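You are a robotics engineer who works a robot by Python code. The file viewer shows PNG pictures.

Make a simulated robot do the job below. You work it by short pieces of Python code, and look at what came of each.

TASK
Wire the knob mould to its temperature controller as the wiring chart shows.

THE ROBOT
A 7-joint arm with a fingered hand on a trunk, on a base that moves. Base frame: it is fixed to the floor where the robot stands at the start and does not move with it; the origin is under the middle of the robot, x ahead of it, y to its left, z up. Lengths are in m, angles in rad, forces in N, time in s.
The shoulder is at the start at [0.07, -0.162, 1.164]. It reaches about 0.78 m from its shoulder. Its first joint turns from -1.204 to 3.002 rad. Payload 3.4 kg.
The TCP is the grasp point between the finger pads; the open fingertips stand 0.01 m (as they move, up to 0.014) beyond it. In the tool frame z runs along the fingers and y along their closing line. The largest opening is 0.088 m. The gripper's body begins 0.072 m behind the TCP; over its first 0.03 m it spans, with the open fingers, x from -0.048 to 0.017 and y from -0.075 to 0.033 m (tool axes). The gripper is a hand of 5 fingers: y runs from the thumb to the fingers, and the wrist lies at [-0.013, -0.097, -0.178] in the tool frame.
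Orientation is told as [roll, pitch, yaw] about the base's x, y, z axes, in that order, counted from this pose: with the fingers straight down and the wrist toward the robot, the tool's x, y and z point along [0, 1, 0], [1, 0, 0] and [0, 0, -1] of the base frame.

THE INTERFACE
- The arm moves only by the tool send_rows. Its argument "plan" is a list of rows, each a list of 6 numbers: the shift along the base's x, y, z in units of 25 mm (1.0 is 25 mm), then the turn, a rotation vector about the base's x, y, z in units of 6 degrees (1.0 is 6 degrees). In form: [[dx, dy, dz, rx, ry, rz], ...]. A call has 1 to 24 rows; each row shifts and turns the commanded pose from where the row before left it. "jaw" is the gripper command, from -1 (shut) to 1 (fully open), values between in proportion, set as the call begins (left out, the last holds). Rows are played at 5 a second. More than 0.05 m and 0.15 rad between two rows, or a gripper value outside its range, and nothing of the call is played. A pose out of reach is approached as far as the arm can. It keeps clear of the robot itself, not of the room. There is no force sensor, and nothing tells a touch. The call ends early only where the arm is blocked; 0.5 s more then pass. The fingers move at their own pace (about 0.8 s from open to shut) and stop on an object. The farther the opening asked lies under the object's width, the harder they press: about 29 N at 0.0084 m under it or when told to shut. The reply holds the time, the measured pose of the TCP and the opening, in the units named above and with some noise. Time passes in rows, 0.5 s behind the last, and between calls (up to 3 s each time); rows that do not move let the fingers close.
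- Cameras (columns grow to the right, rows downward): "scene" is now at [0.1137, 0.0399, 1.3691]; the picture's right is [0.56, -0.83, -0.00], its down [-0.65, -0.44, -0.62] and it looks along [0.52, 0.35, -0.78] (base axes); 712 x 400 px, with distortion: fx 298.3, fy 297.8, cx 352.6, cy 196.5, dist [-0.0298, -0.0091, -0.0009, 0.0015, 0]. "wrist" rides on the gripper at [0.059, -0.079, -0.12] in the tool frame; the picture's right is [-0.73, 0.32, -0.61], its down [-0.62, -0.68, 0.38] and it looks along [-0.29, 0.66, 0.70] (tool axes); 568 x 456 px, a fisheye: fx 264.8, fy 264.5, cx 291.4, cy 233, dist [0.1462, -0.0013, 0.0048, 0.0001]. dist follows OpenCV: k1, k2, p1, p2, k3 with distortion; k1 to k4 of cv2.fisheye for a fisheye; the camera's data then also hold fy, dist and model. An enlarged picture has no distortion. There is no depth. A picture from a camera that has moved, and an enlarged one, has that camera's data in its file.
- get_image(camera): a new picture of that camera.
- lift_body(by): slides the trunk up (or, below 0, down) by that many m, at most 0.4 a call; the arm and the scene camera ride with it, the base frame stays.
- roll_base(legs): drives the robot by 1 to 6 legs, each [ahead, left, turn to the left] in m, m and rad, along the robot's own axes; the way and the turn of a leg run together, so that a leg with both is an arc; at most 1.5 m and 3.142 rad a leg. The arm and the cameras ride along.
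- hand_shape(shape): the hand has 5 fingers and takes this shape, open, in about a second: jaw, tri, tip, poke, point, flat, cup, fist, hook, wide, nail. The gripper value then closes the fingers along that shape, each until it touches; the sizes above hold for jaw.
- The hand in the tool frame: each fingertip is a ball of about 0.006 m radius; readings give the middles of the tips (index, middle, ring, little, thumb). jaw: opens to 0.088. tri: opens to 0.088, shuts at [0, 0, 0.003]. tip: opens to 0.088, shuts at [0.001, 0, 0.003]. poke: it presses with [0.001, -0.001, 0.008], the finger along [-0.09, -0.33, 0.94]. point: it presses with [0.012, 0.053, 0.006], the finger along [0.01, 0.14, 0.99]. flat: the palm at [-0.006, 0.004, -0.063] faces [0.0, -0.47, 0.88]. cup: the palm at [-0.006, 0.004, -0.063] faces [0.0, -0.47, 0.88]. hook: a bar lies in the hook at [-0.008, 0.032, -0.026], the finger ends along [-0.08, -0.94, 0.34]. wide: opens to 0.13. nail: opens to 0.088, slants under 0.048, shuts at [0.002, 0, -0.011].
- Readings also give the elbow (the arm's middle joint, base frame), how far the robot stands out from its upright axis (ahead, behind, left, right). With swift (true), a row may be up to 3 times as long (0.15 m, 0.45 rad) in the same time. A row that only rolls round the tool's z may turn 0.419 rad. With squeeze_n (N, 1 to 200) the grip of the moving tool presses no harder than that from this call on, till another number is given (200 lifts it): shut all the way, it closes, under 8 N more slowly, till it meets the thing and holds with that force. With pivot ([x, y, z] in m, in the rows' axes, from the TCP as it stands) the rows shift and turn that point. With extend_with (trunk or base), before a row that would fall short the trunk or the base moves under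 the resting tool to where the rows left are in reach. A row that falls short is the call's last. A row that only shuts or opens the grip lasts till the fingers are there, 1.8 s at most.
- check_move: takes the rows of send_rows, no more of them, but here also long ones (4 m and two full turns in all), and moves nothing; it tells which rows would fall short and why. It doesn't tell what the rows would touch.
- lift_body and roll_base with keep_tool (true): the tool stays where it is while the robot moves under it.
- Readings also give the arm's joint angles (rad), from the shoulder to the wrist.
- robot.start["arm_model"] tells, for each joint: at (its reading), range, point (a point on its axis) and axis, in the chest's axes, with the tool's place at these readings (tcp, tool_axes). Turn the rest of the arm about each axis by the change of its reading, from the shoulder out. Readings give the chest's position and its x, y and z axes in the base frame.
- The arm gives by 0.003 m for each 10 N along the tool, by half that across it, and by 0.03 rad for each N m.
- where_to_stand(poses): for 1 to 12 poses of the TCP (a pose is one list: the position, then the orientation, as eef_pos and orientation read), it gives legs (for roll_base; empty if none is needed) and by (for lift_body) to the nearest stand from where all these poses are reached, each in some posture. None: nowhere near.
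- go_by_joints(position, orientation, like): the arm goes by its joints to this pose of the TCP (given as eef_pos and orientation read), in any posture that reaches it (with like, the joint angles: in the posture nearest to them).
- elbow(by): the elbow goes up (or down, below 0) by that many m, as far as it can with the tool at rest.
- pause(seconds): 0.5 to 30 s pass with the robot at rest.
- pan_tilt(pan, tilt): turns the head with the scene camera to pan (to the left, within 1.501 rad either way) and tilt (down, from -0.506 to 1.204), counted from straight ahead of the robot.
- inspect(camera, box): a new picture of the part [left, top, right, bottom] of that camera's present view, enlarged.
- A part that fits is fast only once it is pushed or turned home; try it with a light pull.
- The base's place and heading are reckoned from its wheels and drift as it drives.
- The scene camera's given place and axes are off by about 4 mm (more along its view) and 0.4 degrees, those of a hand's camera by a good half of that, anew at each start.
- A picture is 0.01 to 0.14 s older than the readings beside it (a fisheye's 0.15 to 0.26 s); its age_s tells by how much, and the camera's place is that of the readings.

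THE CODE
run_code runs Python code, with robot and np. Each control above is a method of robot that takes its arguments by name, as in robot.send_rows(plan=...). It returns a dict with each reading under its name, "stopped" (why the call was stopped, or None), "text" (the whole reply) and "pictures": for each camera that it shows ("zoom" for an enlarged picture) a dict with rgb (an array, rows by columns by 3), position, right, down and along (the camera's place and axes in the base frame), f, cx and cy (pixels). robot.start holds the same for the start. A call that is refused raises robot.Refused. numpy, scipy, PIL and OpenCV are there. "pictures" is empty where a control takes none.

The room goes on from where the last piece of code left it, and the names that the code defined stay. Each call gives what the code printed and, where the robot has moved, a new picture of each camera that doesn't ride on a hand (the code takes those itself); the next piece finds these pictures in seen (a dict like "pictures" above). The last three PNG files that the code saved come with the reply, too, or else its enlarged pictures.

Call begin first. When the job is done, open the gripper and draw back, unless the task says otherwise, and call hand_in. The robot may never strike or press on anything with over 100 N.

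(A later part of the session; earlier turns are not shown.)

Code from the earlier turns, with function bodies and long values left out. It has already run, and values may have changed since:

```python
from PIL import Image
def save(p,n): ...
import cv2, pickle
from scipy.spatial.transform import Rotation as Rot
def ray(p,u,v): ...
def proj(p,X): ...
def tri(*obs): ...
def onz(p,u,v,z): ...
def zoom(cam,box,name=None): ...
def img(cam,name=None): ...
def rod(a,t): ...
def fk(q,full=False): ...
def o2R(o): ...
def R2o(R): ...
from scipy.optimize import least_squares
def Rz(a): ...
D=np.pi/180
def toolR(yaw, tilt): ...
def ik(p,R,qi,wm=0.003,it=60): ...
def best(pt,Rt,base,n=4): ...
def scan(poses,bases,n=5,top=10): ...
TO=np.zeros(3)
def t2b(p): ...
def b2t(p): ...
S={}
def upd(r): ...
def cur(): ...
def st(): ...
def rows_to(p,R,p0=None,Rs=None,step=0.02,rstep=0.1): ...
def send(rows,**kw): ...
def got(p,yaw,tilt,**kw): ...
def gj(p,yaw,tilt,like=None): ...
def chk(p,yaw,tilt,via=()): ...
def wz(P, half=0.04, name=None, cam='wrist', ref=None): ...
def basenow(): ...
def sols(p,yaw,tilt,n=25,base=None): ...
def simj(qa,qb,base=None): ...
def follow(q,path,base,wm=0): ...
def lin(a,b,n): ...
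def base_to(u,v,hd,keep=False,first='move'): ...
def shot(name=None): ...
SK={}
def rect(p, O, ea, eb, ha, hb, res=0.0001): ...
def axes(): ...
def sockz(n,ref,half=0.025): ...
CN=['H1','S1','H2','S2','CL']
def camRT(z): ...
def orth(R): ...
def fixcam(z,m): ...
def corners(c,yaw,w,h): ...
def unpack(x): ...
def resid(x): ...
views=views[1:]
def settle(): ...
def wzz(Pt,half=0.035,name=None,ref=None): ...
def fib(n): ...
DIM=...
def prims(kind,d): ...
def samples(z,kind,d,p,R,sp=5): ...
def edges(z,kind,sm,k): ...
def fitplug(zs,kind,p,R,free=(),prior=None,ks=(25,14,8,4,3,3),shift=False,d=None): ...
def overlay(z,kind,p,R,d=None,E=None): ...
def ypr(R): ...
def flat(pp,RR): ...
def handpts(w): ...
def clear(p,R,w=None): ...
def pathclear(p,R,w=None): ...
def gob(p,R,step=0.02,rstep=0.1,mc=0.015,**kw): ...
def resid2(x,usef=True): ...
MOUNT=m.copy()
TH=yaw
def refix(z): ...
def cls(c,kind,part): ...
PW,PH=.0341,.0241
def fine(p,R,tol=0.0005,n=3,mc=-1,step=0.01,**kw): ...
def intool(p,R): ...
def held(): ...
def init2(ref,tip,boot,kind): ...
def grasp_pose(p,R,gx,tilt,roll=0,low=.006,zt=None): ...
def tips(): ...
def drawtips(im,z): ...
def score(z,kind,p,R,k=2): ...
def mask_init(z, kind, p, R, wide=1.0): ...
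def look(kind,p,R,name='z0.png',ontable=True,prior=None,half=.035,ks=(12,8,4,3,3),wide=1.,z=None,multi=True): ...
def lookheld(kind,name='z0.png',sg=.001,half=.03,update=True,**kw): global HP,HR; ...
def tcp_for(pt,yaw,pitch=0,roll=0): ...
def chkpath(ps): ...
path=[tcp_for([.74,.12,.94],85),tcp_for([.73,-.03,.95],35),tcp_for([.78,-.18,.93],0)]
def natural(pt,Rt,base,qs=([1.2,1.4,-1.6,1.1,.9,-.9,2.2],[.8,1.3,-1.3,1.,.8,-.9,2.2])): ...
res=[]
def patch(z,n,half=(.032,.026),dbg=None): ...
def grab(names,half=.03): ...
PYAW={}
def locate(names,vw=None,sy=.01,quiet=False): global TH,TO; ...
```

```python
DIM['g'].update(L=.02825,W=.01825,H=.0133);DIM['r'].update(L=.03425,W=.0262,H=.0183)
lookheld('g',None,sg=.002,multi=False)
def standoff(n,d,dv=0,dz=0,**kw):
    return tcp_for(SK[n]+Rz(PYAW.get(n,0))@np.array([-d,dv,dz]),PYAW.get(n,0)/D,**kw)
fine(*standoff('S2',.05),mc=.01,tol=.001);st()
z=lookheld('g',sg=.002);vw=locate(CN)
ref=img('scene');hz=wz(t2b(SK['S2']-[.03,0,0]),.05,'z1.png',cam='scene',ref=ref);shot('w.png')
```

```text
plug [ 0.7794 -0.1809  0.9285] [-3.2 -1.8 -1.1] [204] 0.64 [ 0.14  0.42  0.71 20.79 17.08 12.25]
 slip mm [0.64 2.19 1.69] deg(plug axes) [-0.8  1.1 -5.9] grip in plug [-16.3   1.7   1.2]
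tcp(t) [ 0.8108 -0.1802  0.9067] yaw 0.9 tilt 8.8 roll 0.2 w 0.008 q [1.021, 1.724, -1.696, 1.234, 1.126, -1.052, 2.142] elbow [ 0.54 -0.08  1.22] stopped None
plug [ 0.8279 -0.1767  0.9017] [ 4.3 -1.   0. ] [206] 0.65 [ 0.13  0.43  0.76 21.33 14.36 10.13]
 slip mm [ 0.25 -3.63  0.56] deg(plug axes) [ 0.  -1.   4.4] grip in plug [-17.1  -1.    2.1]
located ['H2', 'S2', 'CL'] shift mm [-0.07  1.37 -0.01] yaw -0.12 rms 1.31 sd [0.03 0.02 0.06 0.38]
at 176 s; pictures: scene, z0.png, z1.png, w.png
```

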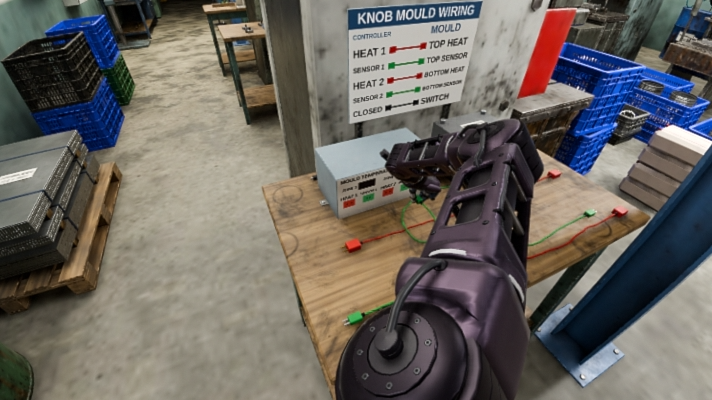

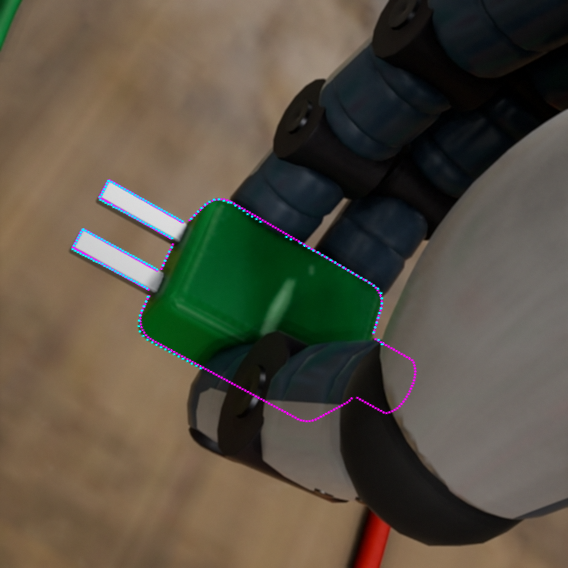

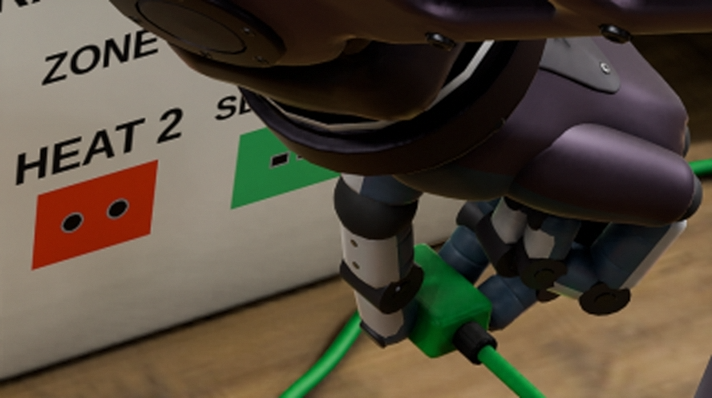

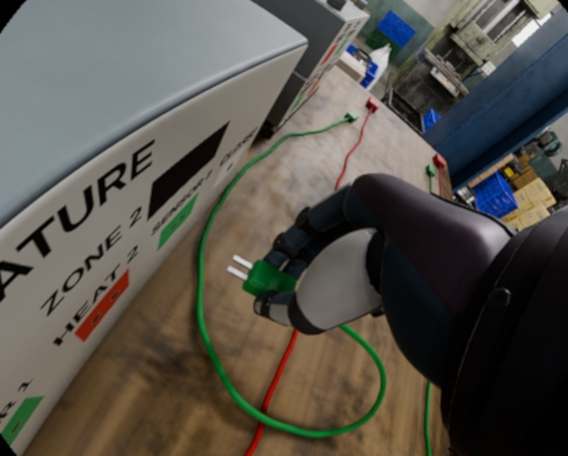

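```python
ims=[]
for i in range(6):
    settle();z=wzz(b2t(cur()[0]+cur()[1]@np.array([.005,0,.004])),.03);ims.append(z['rgb'][100:470,50:480])
    lookheld('g',None,sg=.002,z=z);print(S['t'],S['width'],np.array(S['fingertips'])[[0,1,4]].ravel())
Image.fromarray(np.vstack([np.hstack(ims[:3]),np.hstack(ims[3:])])).save('z0.png')
```

```text
plug [ 0.8281 -0.1781  0.9019] [ 4.6 -1.4  0.3] [202] 0.64 [ 0.13  0.44  0.77 21.2  14.29 10.05]
 slip mm [ 0.13 -0.18 -0.18] deg(plug axes) [ 0.2 -0.4  0.2] grip in plug [-17.2  -1.1   2.1]
176.8 0.008 [ 0.0062  0.0108  0.0042 -0.0066  0.012   0.0025 -0.0004 -0.0138  0.003 ]
plug [ 0.828  -0.1781  0.902 ] [ 4.6 -1.5  0.3] [205] 0.64 [ 0.13  0.44  0.78 21.23 14.23 10.03]
 slip mm [-0.03  0.05 -0.06] deg(plug axes) [ 0.1 -0.   0. ] grip in plug [-17.1  -1.1   2. ]
177.4 0.008 [ 0.0062  0.0108  0.0042 -0.0066  0.012   0.0025 -0.0004 -0.0138  0.003 ]
plug [ 0.8281 -0.1781  0.902 ] [ 4.6 -1.5  0.3] [203] 0.64 [ 0.13  0.44  0.77 21.05 14.26 10.01]
 slip mm [ 0.05 -0.08  0.02] deg(plug axes) [ 0. -0. -0.] grip in plug [-17.2  -1.1   2. ]
178.0 0.008 [ 0.0062  0.0108  0.0042 -0.0066  0.012   0.0025 -0.0004 -0.0138  0.003 ]
plug [ 0.8281 -0.1781  0.9019] [ 4.6 -1.4  0.3] [203] 0.63 [ 0.13  0.45  0.78 21.4  14.26 10.08]
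 slip mm [-0.02  0.05  0.06] deg(plug axes) [-0.   0.1  0. ] grip in plug [-17.2  -1.1   2.1]
178.6 0.008 [ 0.0062  0.0108  0.0042 -0.0066  0.012   0.0025 -0.0004 -0.0138  0.003 ]
plug [ 0.828  -0.1783  0.9018] [ 4.5 -1.2  0.2] [204] 0.64 [ 0.13  0.44  0.78 21.53 14.39 10.16]
 slip mm [-0.07  0.14  0.1 ] deg(plug axes) [-0.1  0.1 -0.1] grip in plug [-17.1  -1.    2.1]
179.2 0.008 [ 0.0062  0.0108  0.0042 -0.0066  0.012   0.0025 -0.0004 -0.0138  0.003 ]
plug [ 0.8281 -0.1781  0.902 ] [ 4.6 -1.4  0.3] [203] 0.64 [ 0.13  0.44  0.78 21.23 14.26 10.04]
 slip mm [ 0.08 -0.17 -0.14] deg(plug axes) [ 0.1 -0.2  0.1] grip in plug [-17.2  -1.1   2. ]
179.8 0.008 [ 0.0062  0.0108  0.0042 -0.0066  0.012   0.0025 -0.0004 -0.0138  0.003 ]
at 180 s; pictures: scene, z0.png
```

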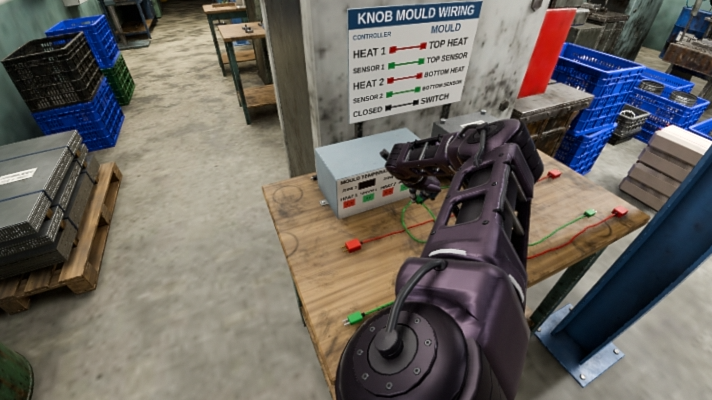

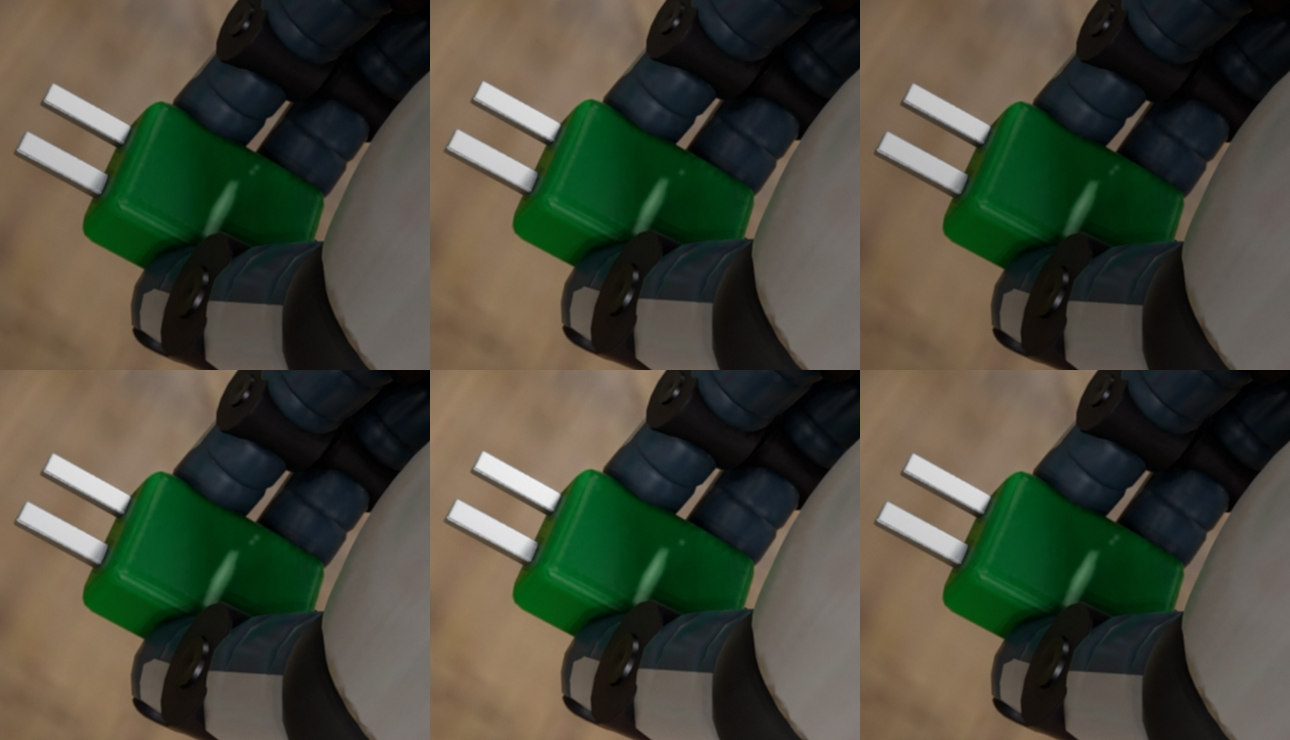

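```python
def scene_cal(names):
    ref=img('scene');vw=[]
    for n in names:
        z=wz(t2b(SK[n]),.06,cam='scene',ref=ref);c=patch(z,n)
        if c is not None: vw.append((n,z,c))
    if not vw: print('scene: no patches');return ref,None
    def f(x): return np.r_[np.concatenate([((proj(fixcam(z,x),corners(SK[n],PYAW.get(n,0),PW,PH)@Rz(TH).T+TO)-c)/z['f']/.0004).ravel() for n,z,c in vw]),x/[.005,.005,.007,.008,.008,.008]]
    s=least_squares(f,np.zeros(6),x_scale=1e-3);print('scene',[w[0] for w in vw],(s.x*1000).round(1),'rms',np.sqrt((s.fun**2).mean()).round(2))
    return ref,s.x
def two_view(kind,names,name='z1.png'):
    ref,sm=scene_cal(names);p,R=held()
    zw=wzz(b2t(p-.011*R[:,0]),.03);zs=fixcam(wz(p-.012*R[:,0],.06,cam='scene',ref=ref),sm)
    p2,R2,_,inf=fitplug([zw,zs],kind,p,R,ks=(10,6,4,3,3))
    print('two-view',b2t(p2),ypr(R2),inf['n'],inf['rms'],inf['sd'],'diff',((b2t(p2)-b2t(p))*1000).round(2))
    u,v=proj(zs,p2)[0].astype(int)
    o=overlay(zs,kind,p2,R2,None,inf['E'][1]);o=cv2.resize(o[max(0,v-110):v+110,max(0,u-130):u+130],None,fx=3,fy=3,interpolation=cv2.INTER_CUBIC)
    Image.fromarray(o).save(name);return p2,R2
p2,R2=two_view('g',['H1','S1','H2'])
```

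```text
scene ['H1', 'S1', 'H2'] [-1.  -2.3 -1.6  5.2 -0.5  0.9] rms 0.27
two-view [ 0.8281 -0.1775  0.9029] [ 4.7 -1.8  1.3] [207, 37] 0.69 [ 0.09  0.24  0.43 15.7  12.69  8.27] diff [0.06 0.58 0.93]
at 180 s; pictures: z1.png
```

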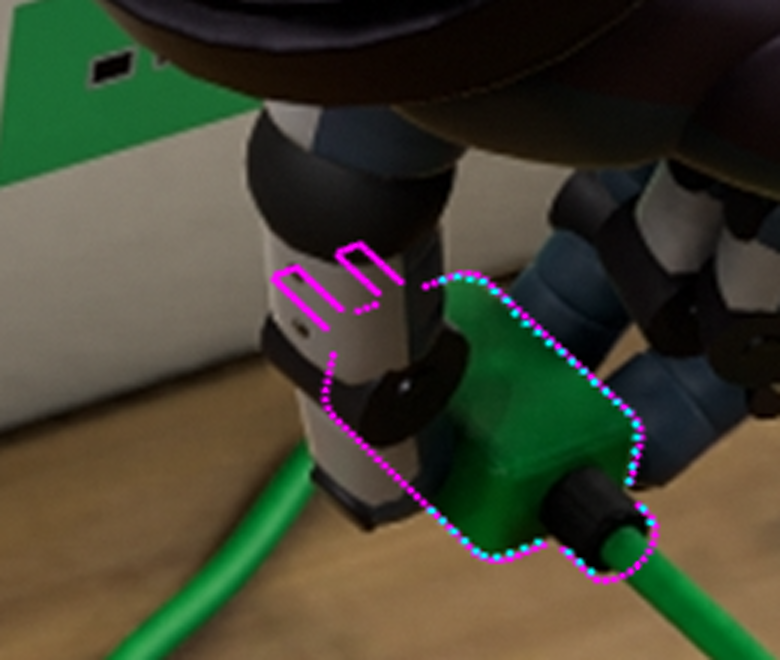

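```python
HP,HR=intool(p2,R2);DIM['g'].update(L=.0281,W=.0181,H=.0132);DIM['r'].update(L=.0341,W=.0261,H=.0182)
def rel(n):
    p,R=held();kind='k' if n in('CL','SW') else ('r' if 'H' in n else 'g')
    Rn=Rz(-PYAW.get(n,0));tip=Rn@(b2t(p+R[:,0]*DIM[kind]['Lp'])-SK[n]);fr=Rn@(b2t(p)-SK[n])
    print('  rel mm: tip',(tip*1000).round(1),'face',(fr*1000).round(1),'ypr',ypr(R)-[round(PYAW.get(n,0)/D,1),0,0],'w',S['width']);return tip
fine(*standoff('S2',.047),tol=.0006);st()
vw=locate(CN);z=lookheld('g',sg=.0005);rel('S2')
fine(*standoff('S2',.015),tol=.0005,step=.005);st()
z=lookheld('g',sg=.0005);rel('S2');shot('w.png')
ref=img('scene');hz=wz(t2b(SK['S2']-[.02,0,0]),.05,'z1.png',cam='scene',ref=ref)
```

```text
tcp(t) [ 0.8136 -0.1825  0.9061] yaw -3.6 tilt 7.2 roll 1.7 w 0.0087 q [1.023, 1.672, -1.676, 1.157, 1.148, -1.14, 2.143] elbow [ 0.56 -0.07  1.21] stopped None
located ['H2', 'S2', 'CL'] shift mm [-0.09 -1.42  0.66] yaw -0.01 rms 1.57 sd [0.02 0.02 0.05 0.35]
plug [ 0.8301 -0.1807  0.9022] [-0.4  1.2 -1. ] [205] 1.06 [ 0.08  0.33  0.54 18.73 15.19 10.26]
 slip mm [-0.7   2.47 -1.24] deg(plug axes) [-0.9  1.4 -0.6] grip in plug [-16.4   0.8  -0.3]
  rel mm: tip [-35.6  -0.7   0.6] face [-47.6  -0.6   0.8] ypr [-0.4  1.2 -1. ] w 0.0087
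tcp(t) [ 0.8463 -0.1814  0.9039] yaw -3.5 tilt 8.1 roll 0.7 w 0.0091 q [1.03, 1.555, -1.651, 0.927, 1.208, -1.108, 2.021] elbow [ 0.58 -0.05  1.19] stopped None
plug [ 0.8626 -0.1809  0.9001] [-0.9  3.7 -3.3] [34] 0.59 [  0.47   1.01   1.69 106.71 115.98  65.69]
 slip mm [-0.44  0.07  0.82] deg(plug axes) [-3.3  3.6 -0.5] grip in plug [-15.8   0.3  -0.6]
  rel mm: tip [-3.2 -1.  -2. ] face [-15.1  -0.8  -1.2] ypr [-0.9  3.7 -3.3] w 0.0091
at 191 s; pictures: scene, z0.png, w.png, z1.png
```

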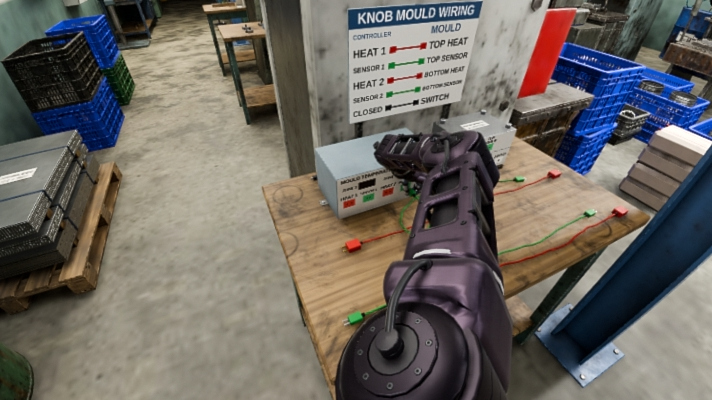

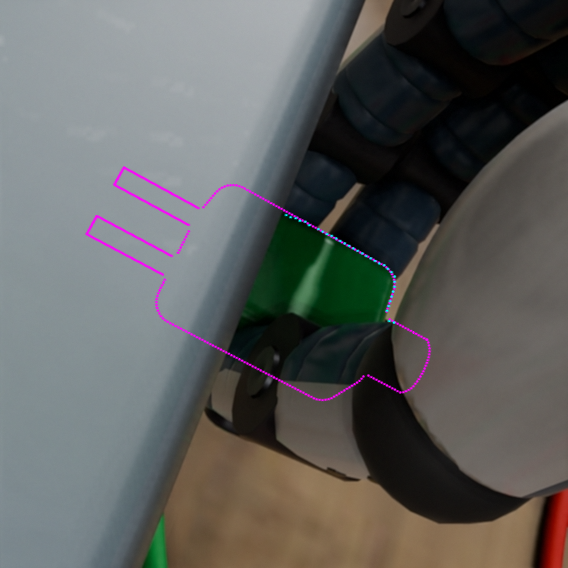

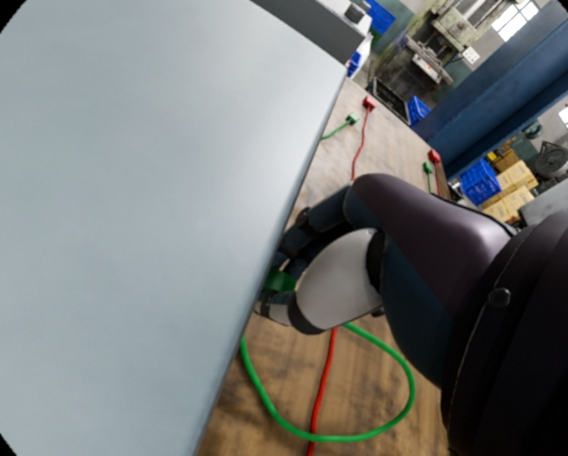

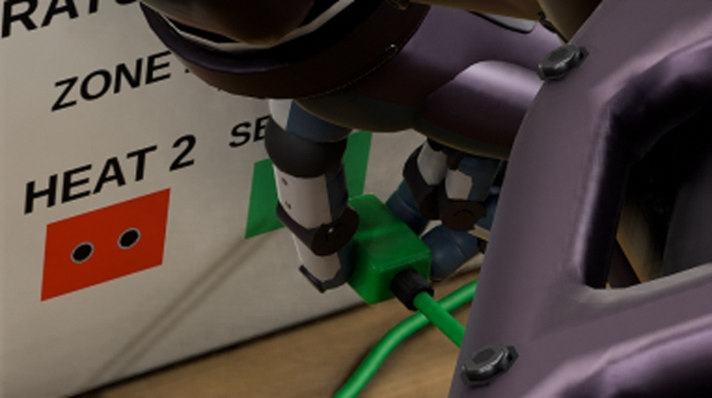

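```python
o=[]
for vw_ in views:
    z=vw_[0][1];pc,Rc=z['tcp'];R,p=camRT(z);o.append(np.r_[Rc.T@(p-pc)*1000,Rot.from_matrix(Rc.T@orth(R)).as_rotvec()*1000])
o=np.array(o);print(o.mean(0),o.std(0))
CP=o.mean(0)[:3]/1000;CR=Rot.from_rotvec(o.mean(0)[3:]/1000).as_matrix()
ims=[]
for i,d_ in enumerate([-.032,0,-.004,.004,0,0]):
    U,V,Z=axes()
    send([list(np.r_[U*d_/4/.025,0,0,0])]*4);settle()
    z=fixcam(zoom('wrist',[215,228,325,323]),MOUNT);ims.append(z['rgb'][::2,::2])
    lookheld('g',None,sg=.002,z=z);print(S['t'],S['width'],np.array(S['fingertips'])[[0,1,4]].ravel(),HP*1000)
    locate(CN)
Image.fromarray(np.vstack([np.hstack(ims[:3]),np.hstack(ims[3:])])).save('z0.png')
```

```text
[  59.0177  -79.6469 -119.773  -686.6244  795.967  2375.9425] [0.8958 0.6237 1.1915 1.5374 1.954  1.4091]
plug [ 0.832  -0.1816  0.8995] [ 0.1  0.7 -0.2] [232] 0.7 [ 0.08  0.41  0.68 19.12 12.93  8.96]
 slip mm [0.62 0.19 0.29] deg(plug axes) [ 3.1 -3.   0.9] grip in plug [-16.4   0.8   0.4]
192.6 0.0091 [ 0.0073  0.0114  0.0045 -0.0069  0.012   0.0029 -0.0004 -0.0138  0.003 ] [16.0741 -1.2765  6.3205]
located ['H2', 'S2', 'CL'] shift mm [ 0.1  -0.06 -0.93] yaw 0.16 rms 2.1 sd [0.02 0.02 0.05 0.35]
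plug [ 0.8319 -0.1815  0.9002] [-0.1  0.9 -0.4] [228] 0.67 [ 0.09  0.42  0.7  19.94 13.92  9.63]
 slip mm [-0.16  0.1   0.21] deg(plug axes) [-0.2  0.2 -0.1] grip in plug [-16.3   0.9   0.6]
194.1 0.0091 [ 0.0073  0.0114  0.0045 -0.0069  0.012   0.0029 -0.0004 -0.0138  0.003 ] [15.9123 -1.1786  6.5299]
located ['H2', 'S2', 'CL'] shift mm [-0.02 -0.02 -0.07] yaw 0.01 rms 1.45 sd [0.02 0.02 0.05 0.35]
plug [ 0.8277 -0.1808  0.9012] [-0.4  1.4 -0.8] [223] 0.64 [ 0.09  0.42  0.71 20.42 14.65 10.05]
 slip mm [ 1.1  -1.21 -0.67] deg(plug axes) [-0.5  0.4 -0.3] grip in plug [-17.3  -0.4  -0.3]
196.0 0.0091 [ 0.0073  0.0114  0.0045 -0.0069  0.012   0.0029 -0.0004 -0.0138  0.003 ] [17.0161 -2.3868  5.8565]
located ['H2', 'S2', 'CL'] shift mm [0.67 0.38 1.34] yaw -0.04 rms 1.74 sd [0.02 0.02 0.05 0.35]
plug [ 0.8293 -0.1812  0.8999] [-0.1  0.7 -0.2] [230] 0.7 [ 0.08  0.4   0.67 19.07 13.05  9.  ]
 slip mm [-1.78  0.49 -0.56] deg(plug axes) [ 0.6 -0.7  0.3] grip in plug [-15.5   0.1  -0.4]
197.7 0.0091 [ 0.0073  0.0114  0.0045 -0.0069  0.012   0.0029 -0.0004 -0.0138  0.003 ] [15.2409 -1.9012  5.2982]
located ['H2', 'S2'] shift mm [-1.89 -0.07 -0.21] yaw -0.03 rms 1.43 sd [0.03 0.02 0.08 0.57]
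plug [ 0.8312 -0.1812  0.9001] [ 0.   0.6 -0.2] [234] 0.68 [ 0.08  0.39  0.65 18.43 12.47  8.55]
 slip mm [-0.01  0.04 -0.08] deg(plug axes) [ 0.1 -0.2  0.1] grip in plug [-15.5   0.2  -0.4]
199.2 0.0091 [ 0.0073  0.0114  0.0045 -0.0069  0.012   0.0029 -0.0004 -0.0138  0.003 ] [15.235  -1.8605  5.2201]
located ['H2', 'S2', 'CL'] shift mm [-0.02 -0.04  0.03] yaw 0.03 rms 1.61 sd [0.02 0.02 0.05 0.35]
plug [ 0.8312 -0.1811  0.9001] [-0.   0.6 -0.1] [233] 0.68 [ 0.08  0.4   0.67 18.81 12.72  8.79]
 slip mm [ 0.   -0.01 -0.02] deg(plug axes) [ 0. -0.  0.] grip in plug [-15.5   0.2  -0.5]
200.7 0.0091 [ 0.0073  0.0114  0.0045 -0.0069  0.012   0.0029 -0.0004 -0.0138  0.003 ] [15.2389 -1.8692  5.1989]
located ['H2', 'S2', 'CL'] shift mm [-0.   -0.03 -0.05] yaw -0.0 rms 1.67 sd [0.02 0.02 0.05 0.35]
at 201 s; pictures: scene, z0.png
```

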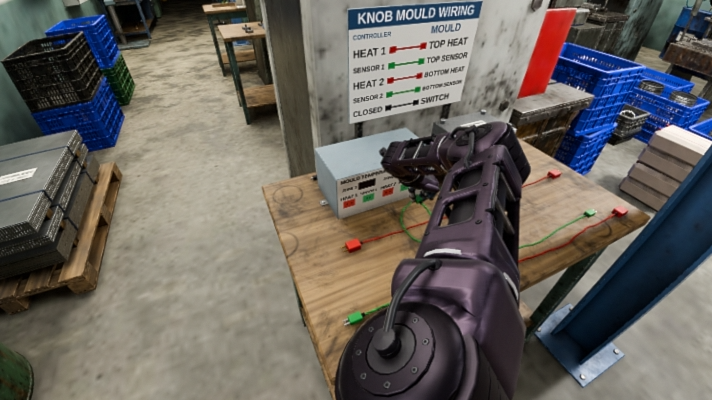

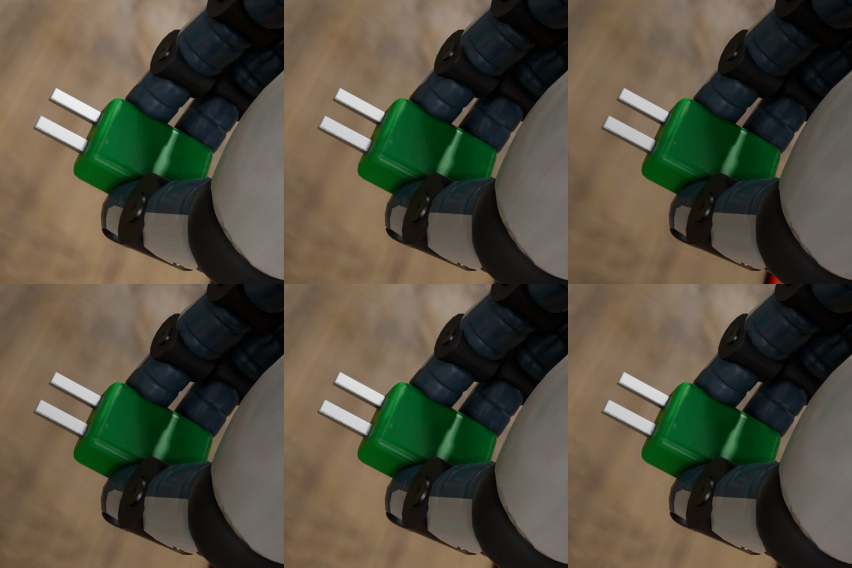

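```python
def shot(name=None):
    p=img('wrist',name);R,c=camRT(p);Rt=orth(R)@CR.T
    S['eef_pos']=list(c-Rt@CP);S['orientation']=list(R2o(Rt));p['tcp']=cur();return p
def kindof(n): return 'k' if n in('CL','SW') else ('r' if 'H' in n else 'g')
def measure(n,names,name='z0.png',sg=.001,**kw):
    locate(names);z=lookheld(kindof(n),name,sg=sg,**kw);return rel(n)
def step_to(n,d,dv=0,dz=0,step=.005,rot=True,**kw):
    p,R=standoff(n,d,dv,dz,**kw)
    if not rot:
        pc,Rc=cur();Rp=Rc@HR;Lp=DIM[kindof(n)]['Lp'];want=p+R@HP+(R@HR)[:,0]*Lp;p,R=pc+want-(pc+Rc@HP+Rp[:,0]*Lp),Rc
    gob(p,R,mc=-1,step=step,rstep=.03);settle()
def push(d,dv=0,dz=0,step=.003,**kw):
    U,V,Z=axes();v=U*d+V*dv+Z*dz;n=int(max(1,np.ceil(np.linalg.norm(v)/step)))
    r=send([list(np.r_[v/n/.025,0,0,0])]*n,**kw);settle();return r
measure('S2',CN,multi=False)
p2,R2=two_view('g',['H1','S1','H2']);HP,HR=intool(p2,R2);rel('S2')
step_to('S2',.075);measure('S2',CN,sg=.0004,multi=False)
push(.028);measure('S2',CN,sg=.0004,multi=False)
p2,R2=two_view('g',['H1','S1','H2'])
```

```text
located ['H2', 'S2', 'CL'] shift mm [ 0.   -0.   -0.01] yaw -0.0 rms 1.67 sd [0.02 0.02 0.05 0.35]
plug [ 0.8313 -0.1809  0.9006] [ 0.2 -0.   0.2] [205] 0.66 [ 0.09  0.41  0.69 19.83 14.43  9.76]
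 slip mm [ 0.5  -0.38  0.39] deg(plug axes) [ 0.4 -0.5  0.3] grip in plug [-16.   -0.1  -0. ]
  rel mm: tip [-34.4  -0.8  -0.8] face [-46.4  -0.8  -0.8] ypr [ 0.2 -0.   0.2] w 0.0091
scene ['H1', 'S1', 'H2'] [ 0.2 -2.3 -1.6  5.2  0.4 -1.1] rms 0.25
two-view [ 0.8313 -0.181   0.9004] [-0.1  0.4  0.2] [204, 38] 0.72 [ 0.08  0.27  0.46 17.25 13.88  9.2 ] diff [-0.01 -0.07 -0.17]
  rel mm: tip [-34.4  -0.9  -1. ] face [-46.4  -0.9  -0.9] ypr [-0.1  0.4  0.2] w 0.0091
located ['H2', 'S2', 'CL'] shift mm [ 0.5  -1.02  0.09] yaw 0.04 rms 1.3 sd [0.03 0.01 0.05 0.34]
plug [ 0.8024 -0.1799  0.9016] [ 0.1 -0.3 -0.2] [199] 0.64 [ 0.08  0.27  0.46 16.65 14.08  9.26]
 slip mm [-0.01 -0.03 -0.11] deg(plug axes) [-0.2 -0.2  0.2] grip in plug [-16.   -0.1   0. ]
  rel mm: tip [-63.3   0.2   0.3] face [-75.3   0.2   0.3] ypr [ 0.1 -0.3 -0.2] w 0.0091
located ['H2', 'S2', 'CL'] shift mm [-0.36  0.87 -0.04] yaw -0.03 rms 1.54 sd [0.02 0.02 0.05 0.36]
plug [ 0.8308 -0.1801  0.901 ] [ 0.2 -0.3 -0. ] [205] 0.65 [ 0.08  0.27  0.46 16.51 13.94  9.17]
 slip mm [ 0.02 -0.02 -0.  ] deg(plug axes) [ 0.2 -0.1  0.1] grip in plug [-16.   -0.1   0. ]
  rel mm: tip [-34.9   0.1  -0.3] face [-46.9   0.   -0.4] ypr [ 0.2 -0.3 -0. ] w 0.0091
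scene ['H1', 'S1', 'H2'] [ 0.3 -2.6 -0.9  5.2  0.5 -0.6] rms 0.25
two-view [ 0.8308 -0.1801  0.9009] [-0.  -0.2 -0. ] [205, 37] 0.73 [ 0.08  0.26  0.45 17.07 13.4   8.78] diff [-0.01 -0.04 -0.1 ]
at 206 s; pictures: scene, z0.png, z1.png
```

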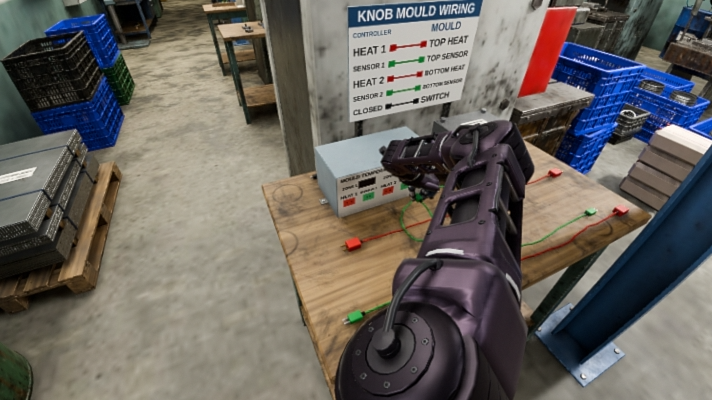

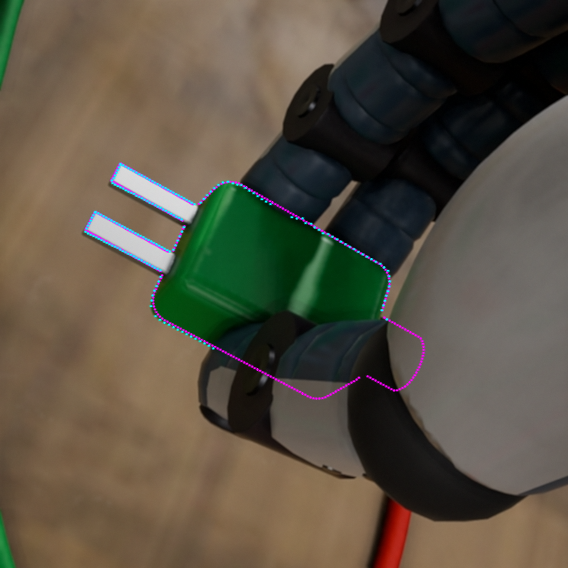

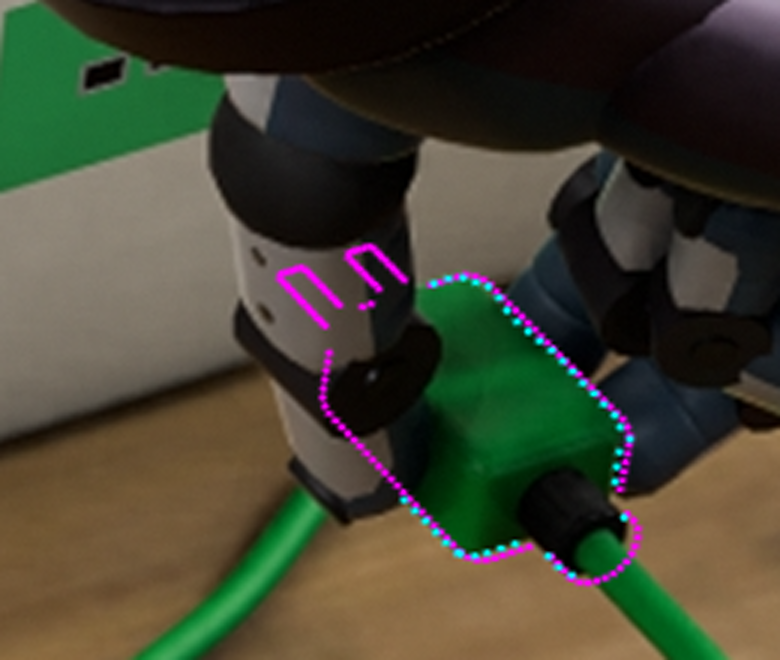

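```python
def side(n,d,names,name='z1.png',fit=True):
    kind=kindof(n);ref,sm=scene_cal(names);p=t2b(SK[n]-[d,0,0]);R=Rz(TH+PYAW.get(n,0))
    zs=wz(p-.012*R[:,0],.06,cam='scene',ref=ref)
    if sm is not None: zs=fixcam(zs,sm)
    u,v=proj(zs,p-.012*R[:,0])[0].astype(int);o=overlay(zs,kind,p,R)
    cr=lambda a: cv2.resize(a[max(0,v-100):v+100,max(0,u-120):u+120],None,fx=3,fy=3,interpolation=cv2.INTER_CUBIC)
    Image.fromarray(np.hstack([cr(zs['rgb']),cr(o)])).save(name);return zs
a=cur()[0];push(.033,dz=.0007,step=.005);print((b2t(cur()[0])-b2t(a))*1000,S['width']);side('S2',.0139,['H1','S1','H2'],'z0.png')
w0=zoom('wrist',[215,228,325,323])
push(.008,step=.002);print((b2t(cur()[0])-b2t(a))*1000,S['width'],S['stopped']);side('S2',.0059,['H1','S1','H2'],'z1.png')
w1=zoom('wrist',[215,228,325,323]);Image.fromarray(np.hstack([w0['rgb'],w1['rgb']])).save('z2.png')
```

```text
[33.88    0.0946  0.5075] 0.0091
scene ['H1', 'S1', 'H2'] [ 0.5 -2.7 -1.1  5.1  0.1 -0.6] rms 0.26
[40.4362 -1.4105  1.1075] 0.0091 None
scene ['H1', 'S1', 'H2'] [ 0.7 -2.4 -1.4  5.2  0.  -1.7] rms 0.26
at 210 s; pictures: scene, z0.png, z1.png, z2.png
```

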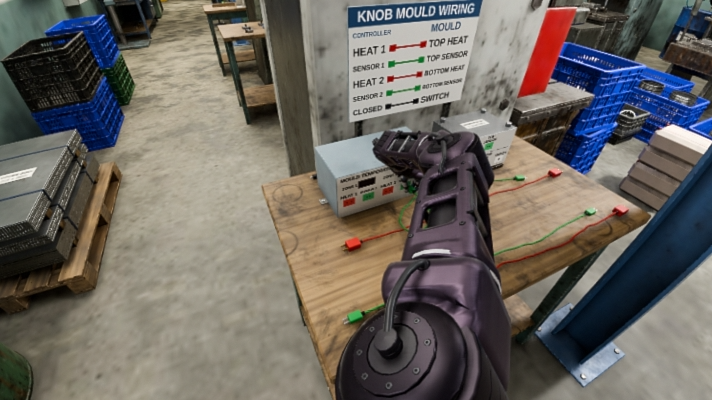

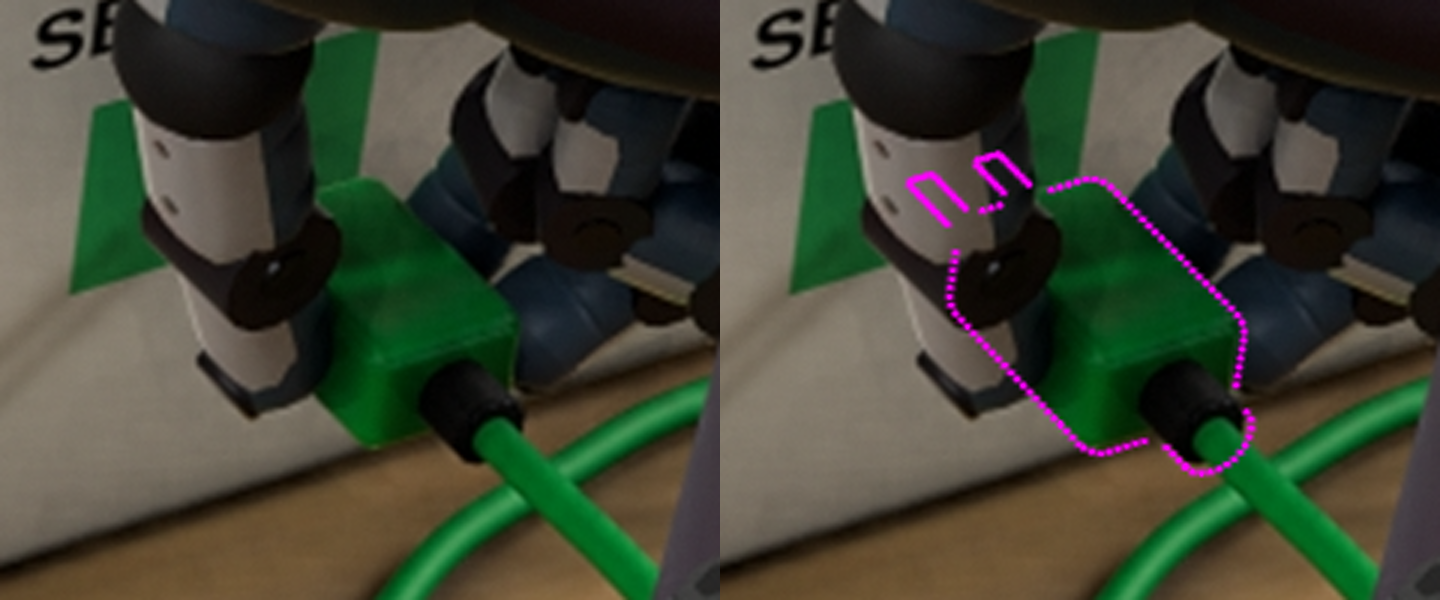

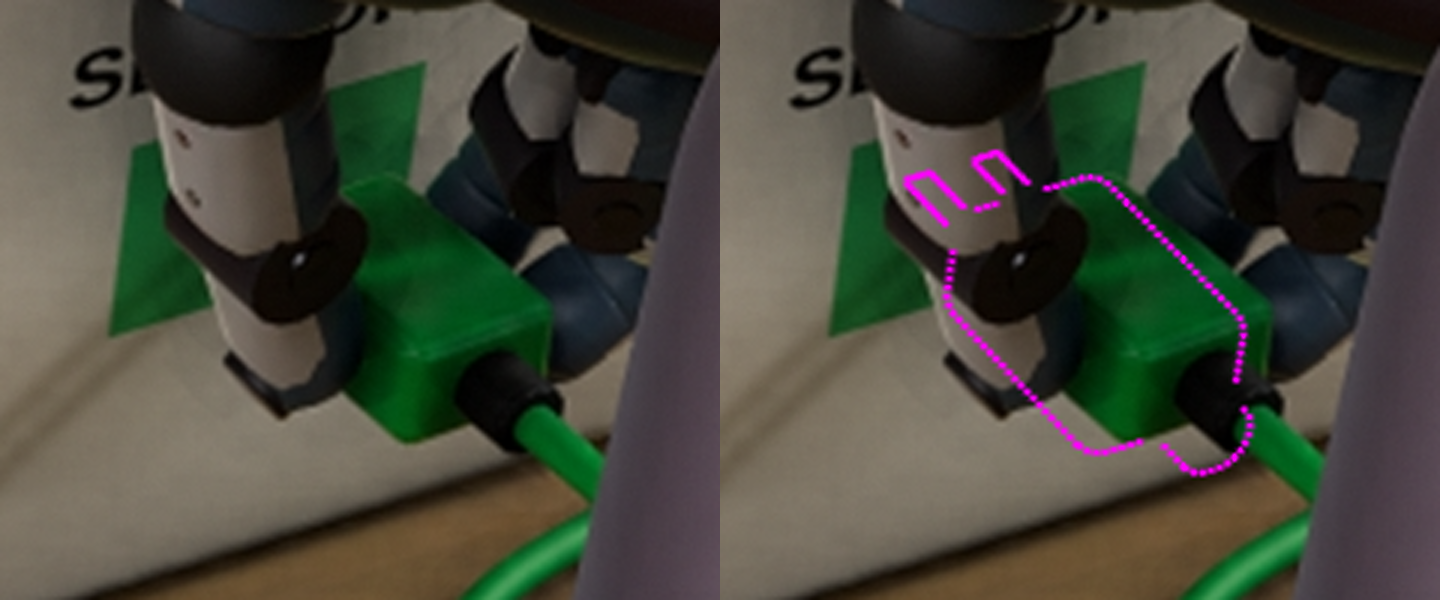

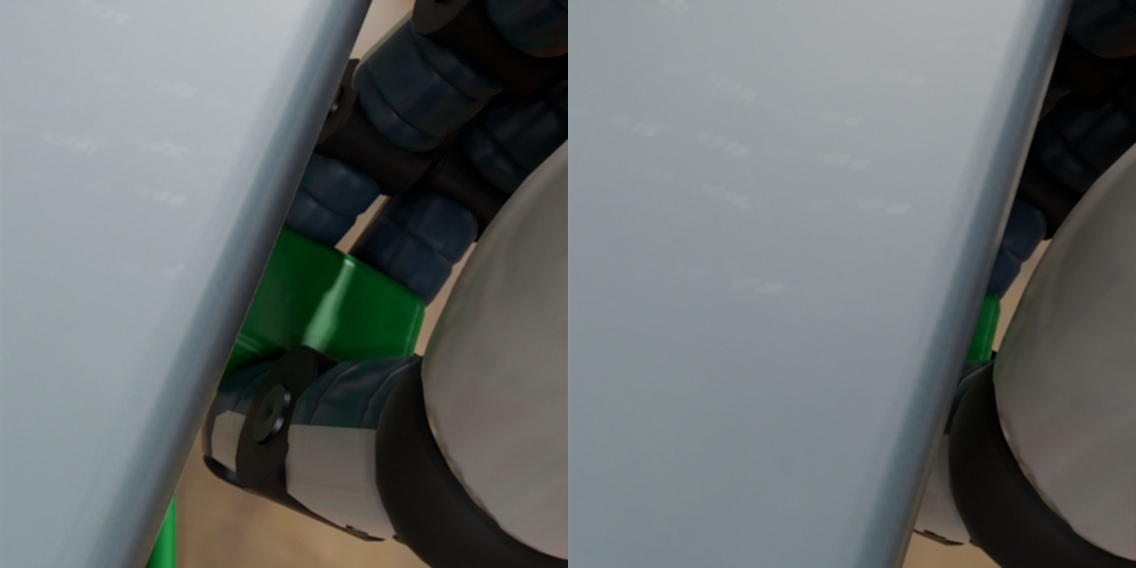

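```python
def sidefit(n,d,names,name='z1.png',sz=.0005,dv=0,yaw=0):
    kind=kindof(n);zs=side(n,d,names,name);p=t2b(SK[n]-[d,-dv,0]);R=Rz(TH+PYAW.get(n,0)+yaw*D)
    pr=lambda pp,RR: np.r_[(b2t(pp)[2]-SK[n][2])/sz,RR[2,0]/.05,RR[2,1]/.05]
    p2,R2,_,inf=fitplug([zs],kind,p,R,prior=pr,ks=(12,8,5,3,2,2))
    print('side fit face',((b2t(p2)-SK[n])*1000).round(1),'tip',((b2t(p2+R2[:,0]*DIM[kind]['Lp'])-SK[n])*1000).round(1),ypr(R2),inf['n'],inf['rms'],inf['sd'])
    u,v=proj(zs,p-.012*R[:,0])[0].astype(int);o=overlay(zs,kind,p2,R2,None,inf['E'][0])
    cr=lambda a: cv2.resize(a[max(0,v-100):v+100,max(0,u-120):u+120],None,fx=3,fy=3,interpolation=cv2.INTER_CUBIC)
    Image.fromarray(np.hstack([cr(zs['rgb']),cr(o)])).save(name);return p2,R2
sidefit('S2',.006,['H1','S1','H2'],dv=-.002,yaw=3);st();print(S['fingertips'])
shot();rel('S2')
```

```text
scene ['H1', 'S1', 'H2'] [ 0.7 -2.4 -1.4  5.2 -0.  -1.7] rms 0.25
side fit face [-6.1 -1.5 -0. ] tip [ 5.8 -0.4 -0.1] [4.9 0.7 0.6] [34] 0.43 [ 1.14  0.66  0.5  43.77 43.63 44.71]
tcp(t) [ 0.8547 -0.1826  0.9054] yaw -3.8 tilt 8.5 roll 0.9 w 0.0091 q [1.016, 1.534, -1.602, 0.88, 1.199, -1.121, 1.988] elbow [ 0.58 -0.04  1.18] stopped None
[[0.0063, 0.0104, 0.0047], [-0.0069, 0.012, 0.0029], [-0.0211, -0.0041, -0.0553], [-0.0312, -0.005, -0.0594], [-0.0011, -0.0141, 0.0031]]
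  rel mm: tip [ 6.7 -2.9  0.8] face [-5.3 -2.9  0.8] ypr [ 0.1 -0.3  0. ] w 0.0091
at 210 s; pictures: z1.png
```

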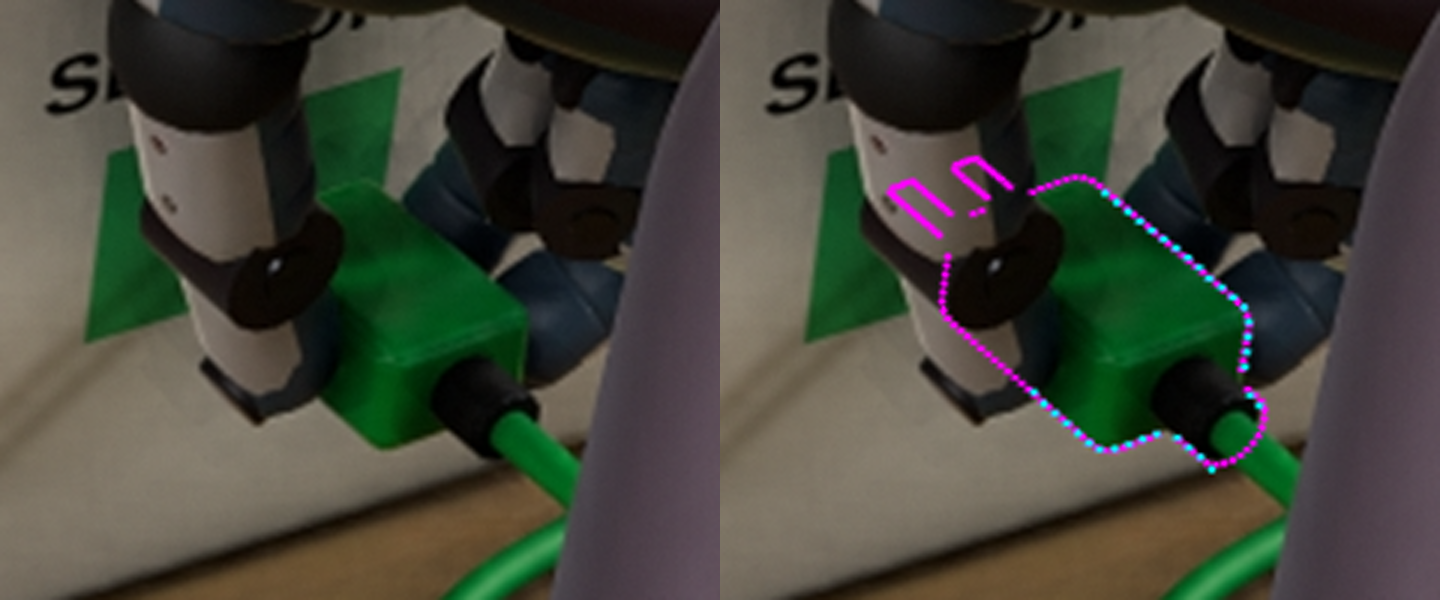

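```python
push(.002,dv=.0025,step=.0015);sidefit('S2',.004,['H1','S1','H2'],'z0.png');shot();rel('S2')
push(.006,dv=.0005,step=.0015);sidefit('S2',.000,['H1','S1','H2'],'z1.png');shot();rel('S2');st()
```

```text
scene ['H1', 'S1', 'H2'] [ 0.5 -2.4 -1.4  5.2  0.2 -1.7] rms 0.23
side fit face [-5.3 -0.3  0. ] tip [ 6.7 -0.2 -0.1] [ 0.3  0.6 -0.1] [29] 0.33 [ 1.24  0.67  0.5  44.05 45.55 42.81]
  rel mm: tip [9.  1.2 0.5] face [-3.   1.2  0.5] ypr [ 0.  -0.3 -0.1] w 0.0092
scene ['H1', 'S1', 'H2'] [ 0.3 -2.3 -1.3  5.4  0.4 -1.6] rms 0.26
side fit face [ 1.9 -0.1  0. ] tip [13.8  0.9  0.1] [ 4.7 -0.3 -0.3] [21] 0.36 [ 1.07  0.74  0.5  44.97 38.56 47.23]
  rel mm: tip [ 8.9  0.  -0.4] face [-3.1  0.  -0.4] ypr [-0.  -0.  -0.2] w 0.0092
tcp(t) [ 0.8582 -0.1811  0.9043] yaw -3.9 tilt 8.3 roll 1.1 w 0.0092 q [1.018, 1.499, -1.595, 0.817, 1.208, -1.124, 1.958] elbow [ 0.59 -0.03  1.18] stopped None
at 213 s; pictures: scene, z0.png, z1.png
```

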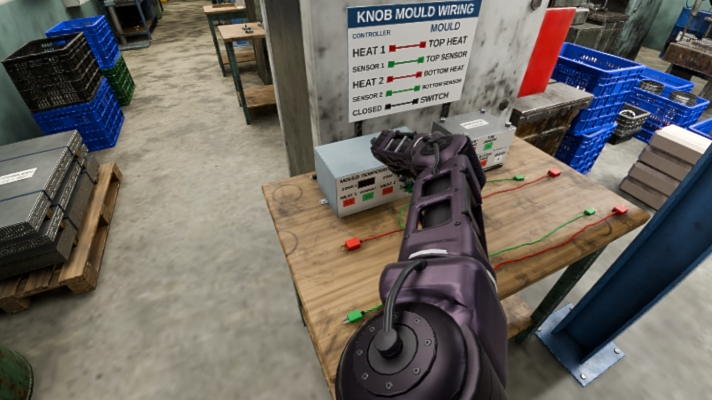

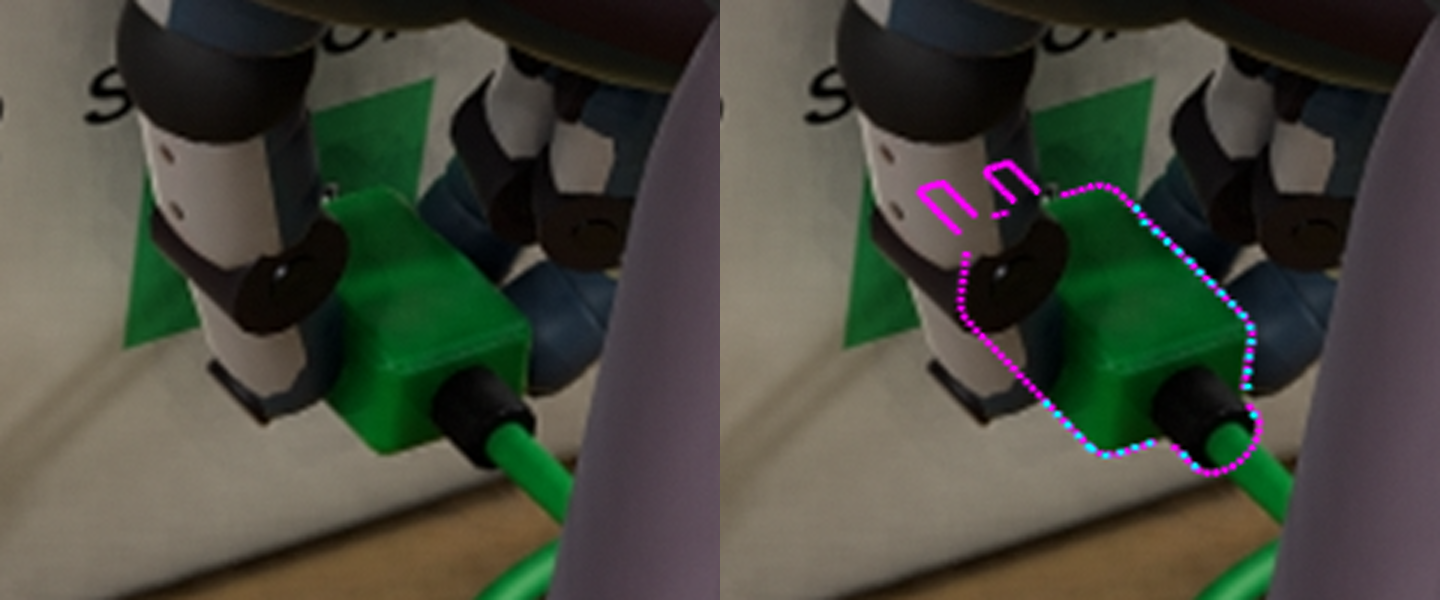

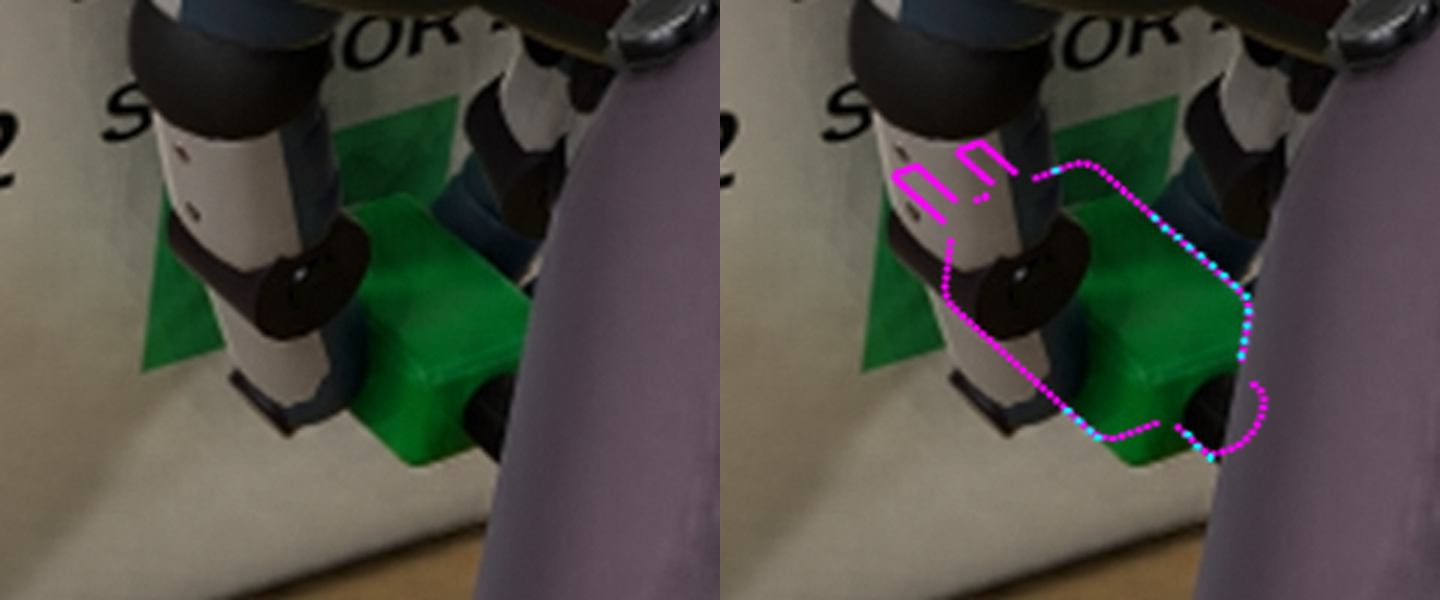

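```python
upd(robot.pan_tilt(pan=-28*D,tilt=0.7));settle()
sidefit('S2',.004,['H1','S1','H2'],'z0.png');shot('w.png');rel('S2');print(S['fingertips'])
```

```text
scene ['H1', 'S1', 'H2'] [ 0.1 -3.1  0.7  4.1  1.  -2.8] rms 0.3
side fit face [-3.9 -0.5 -0. ] tip [ 8.1 -0.3 -0.5] [0.9 2.2 0.7] [46] 0.42 [ 1.02  0.49  0.5  32.57 31.95 32.19]
  rel mm: tip [11.  -0.2  0.4] face [-1.  -0.3  0.4] ypr [ 0.3 -0.3 -0.3] w 0.0092
[[0.0066, 0.01, 0.0038], [-0.006, 0.0124, 0.0025], [-0.0211, -0.0041, -0.0553], [-0.0312, -0.005, -0.0594], [-0.0008, -0.0148, 0.0029]]
at 215 s; pictures: scene, z0.png, w.png
```

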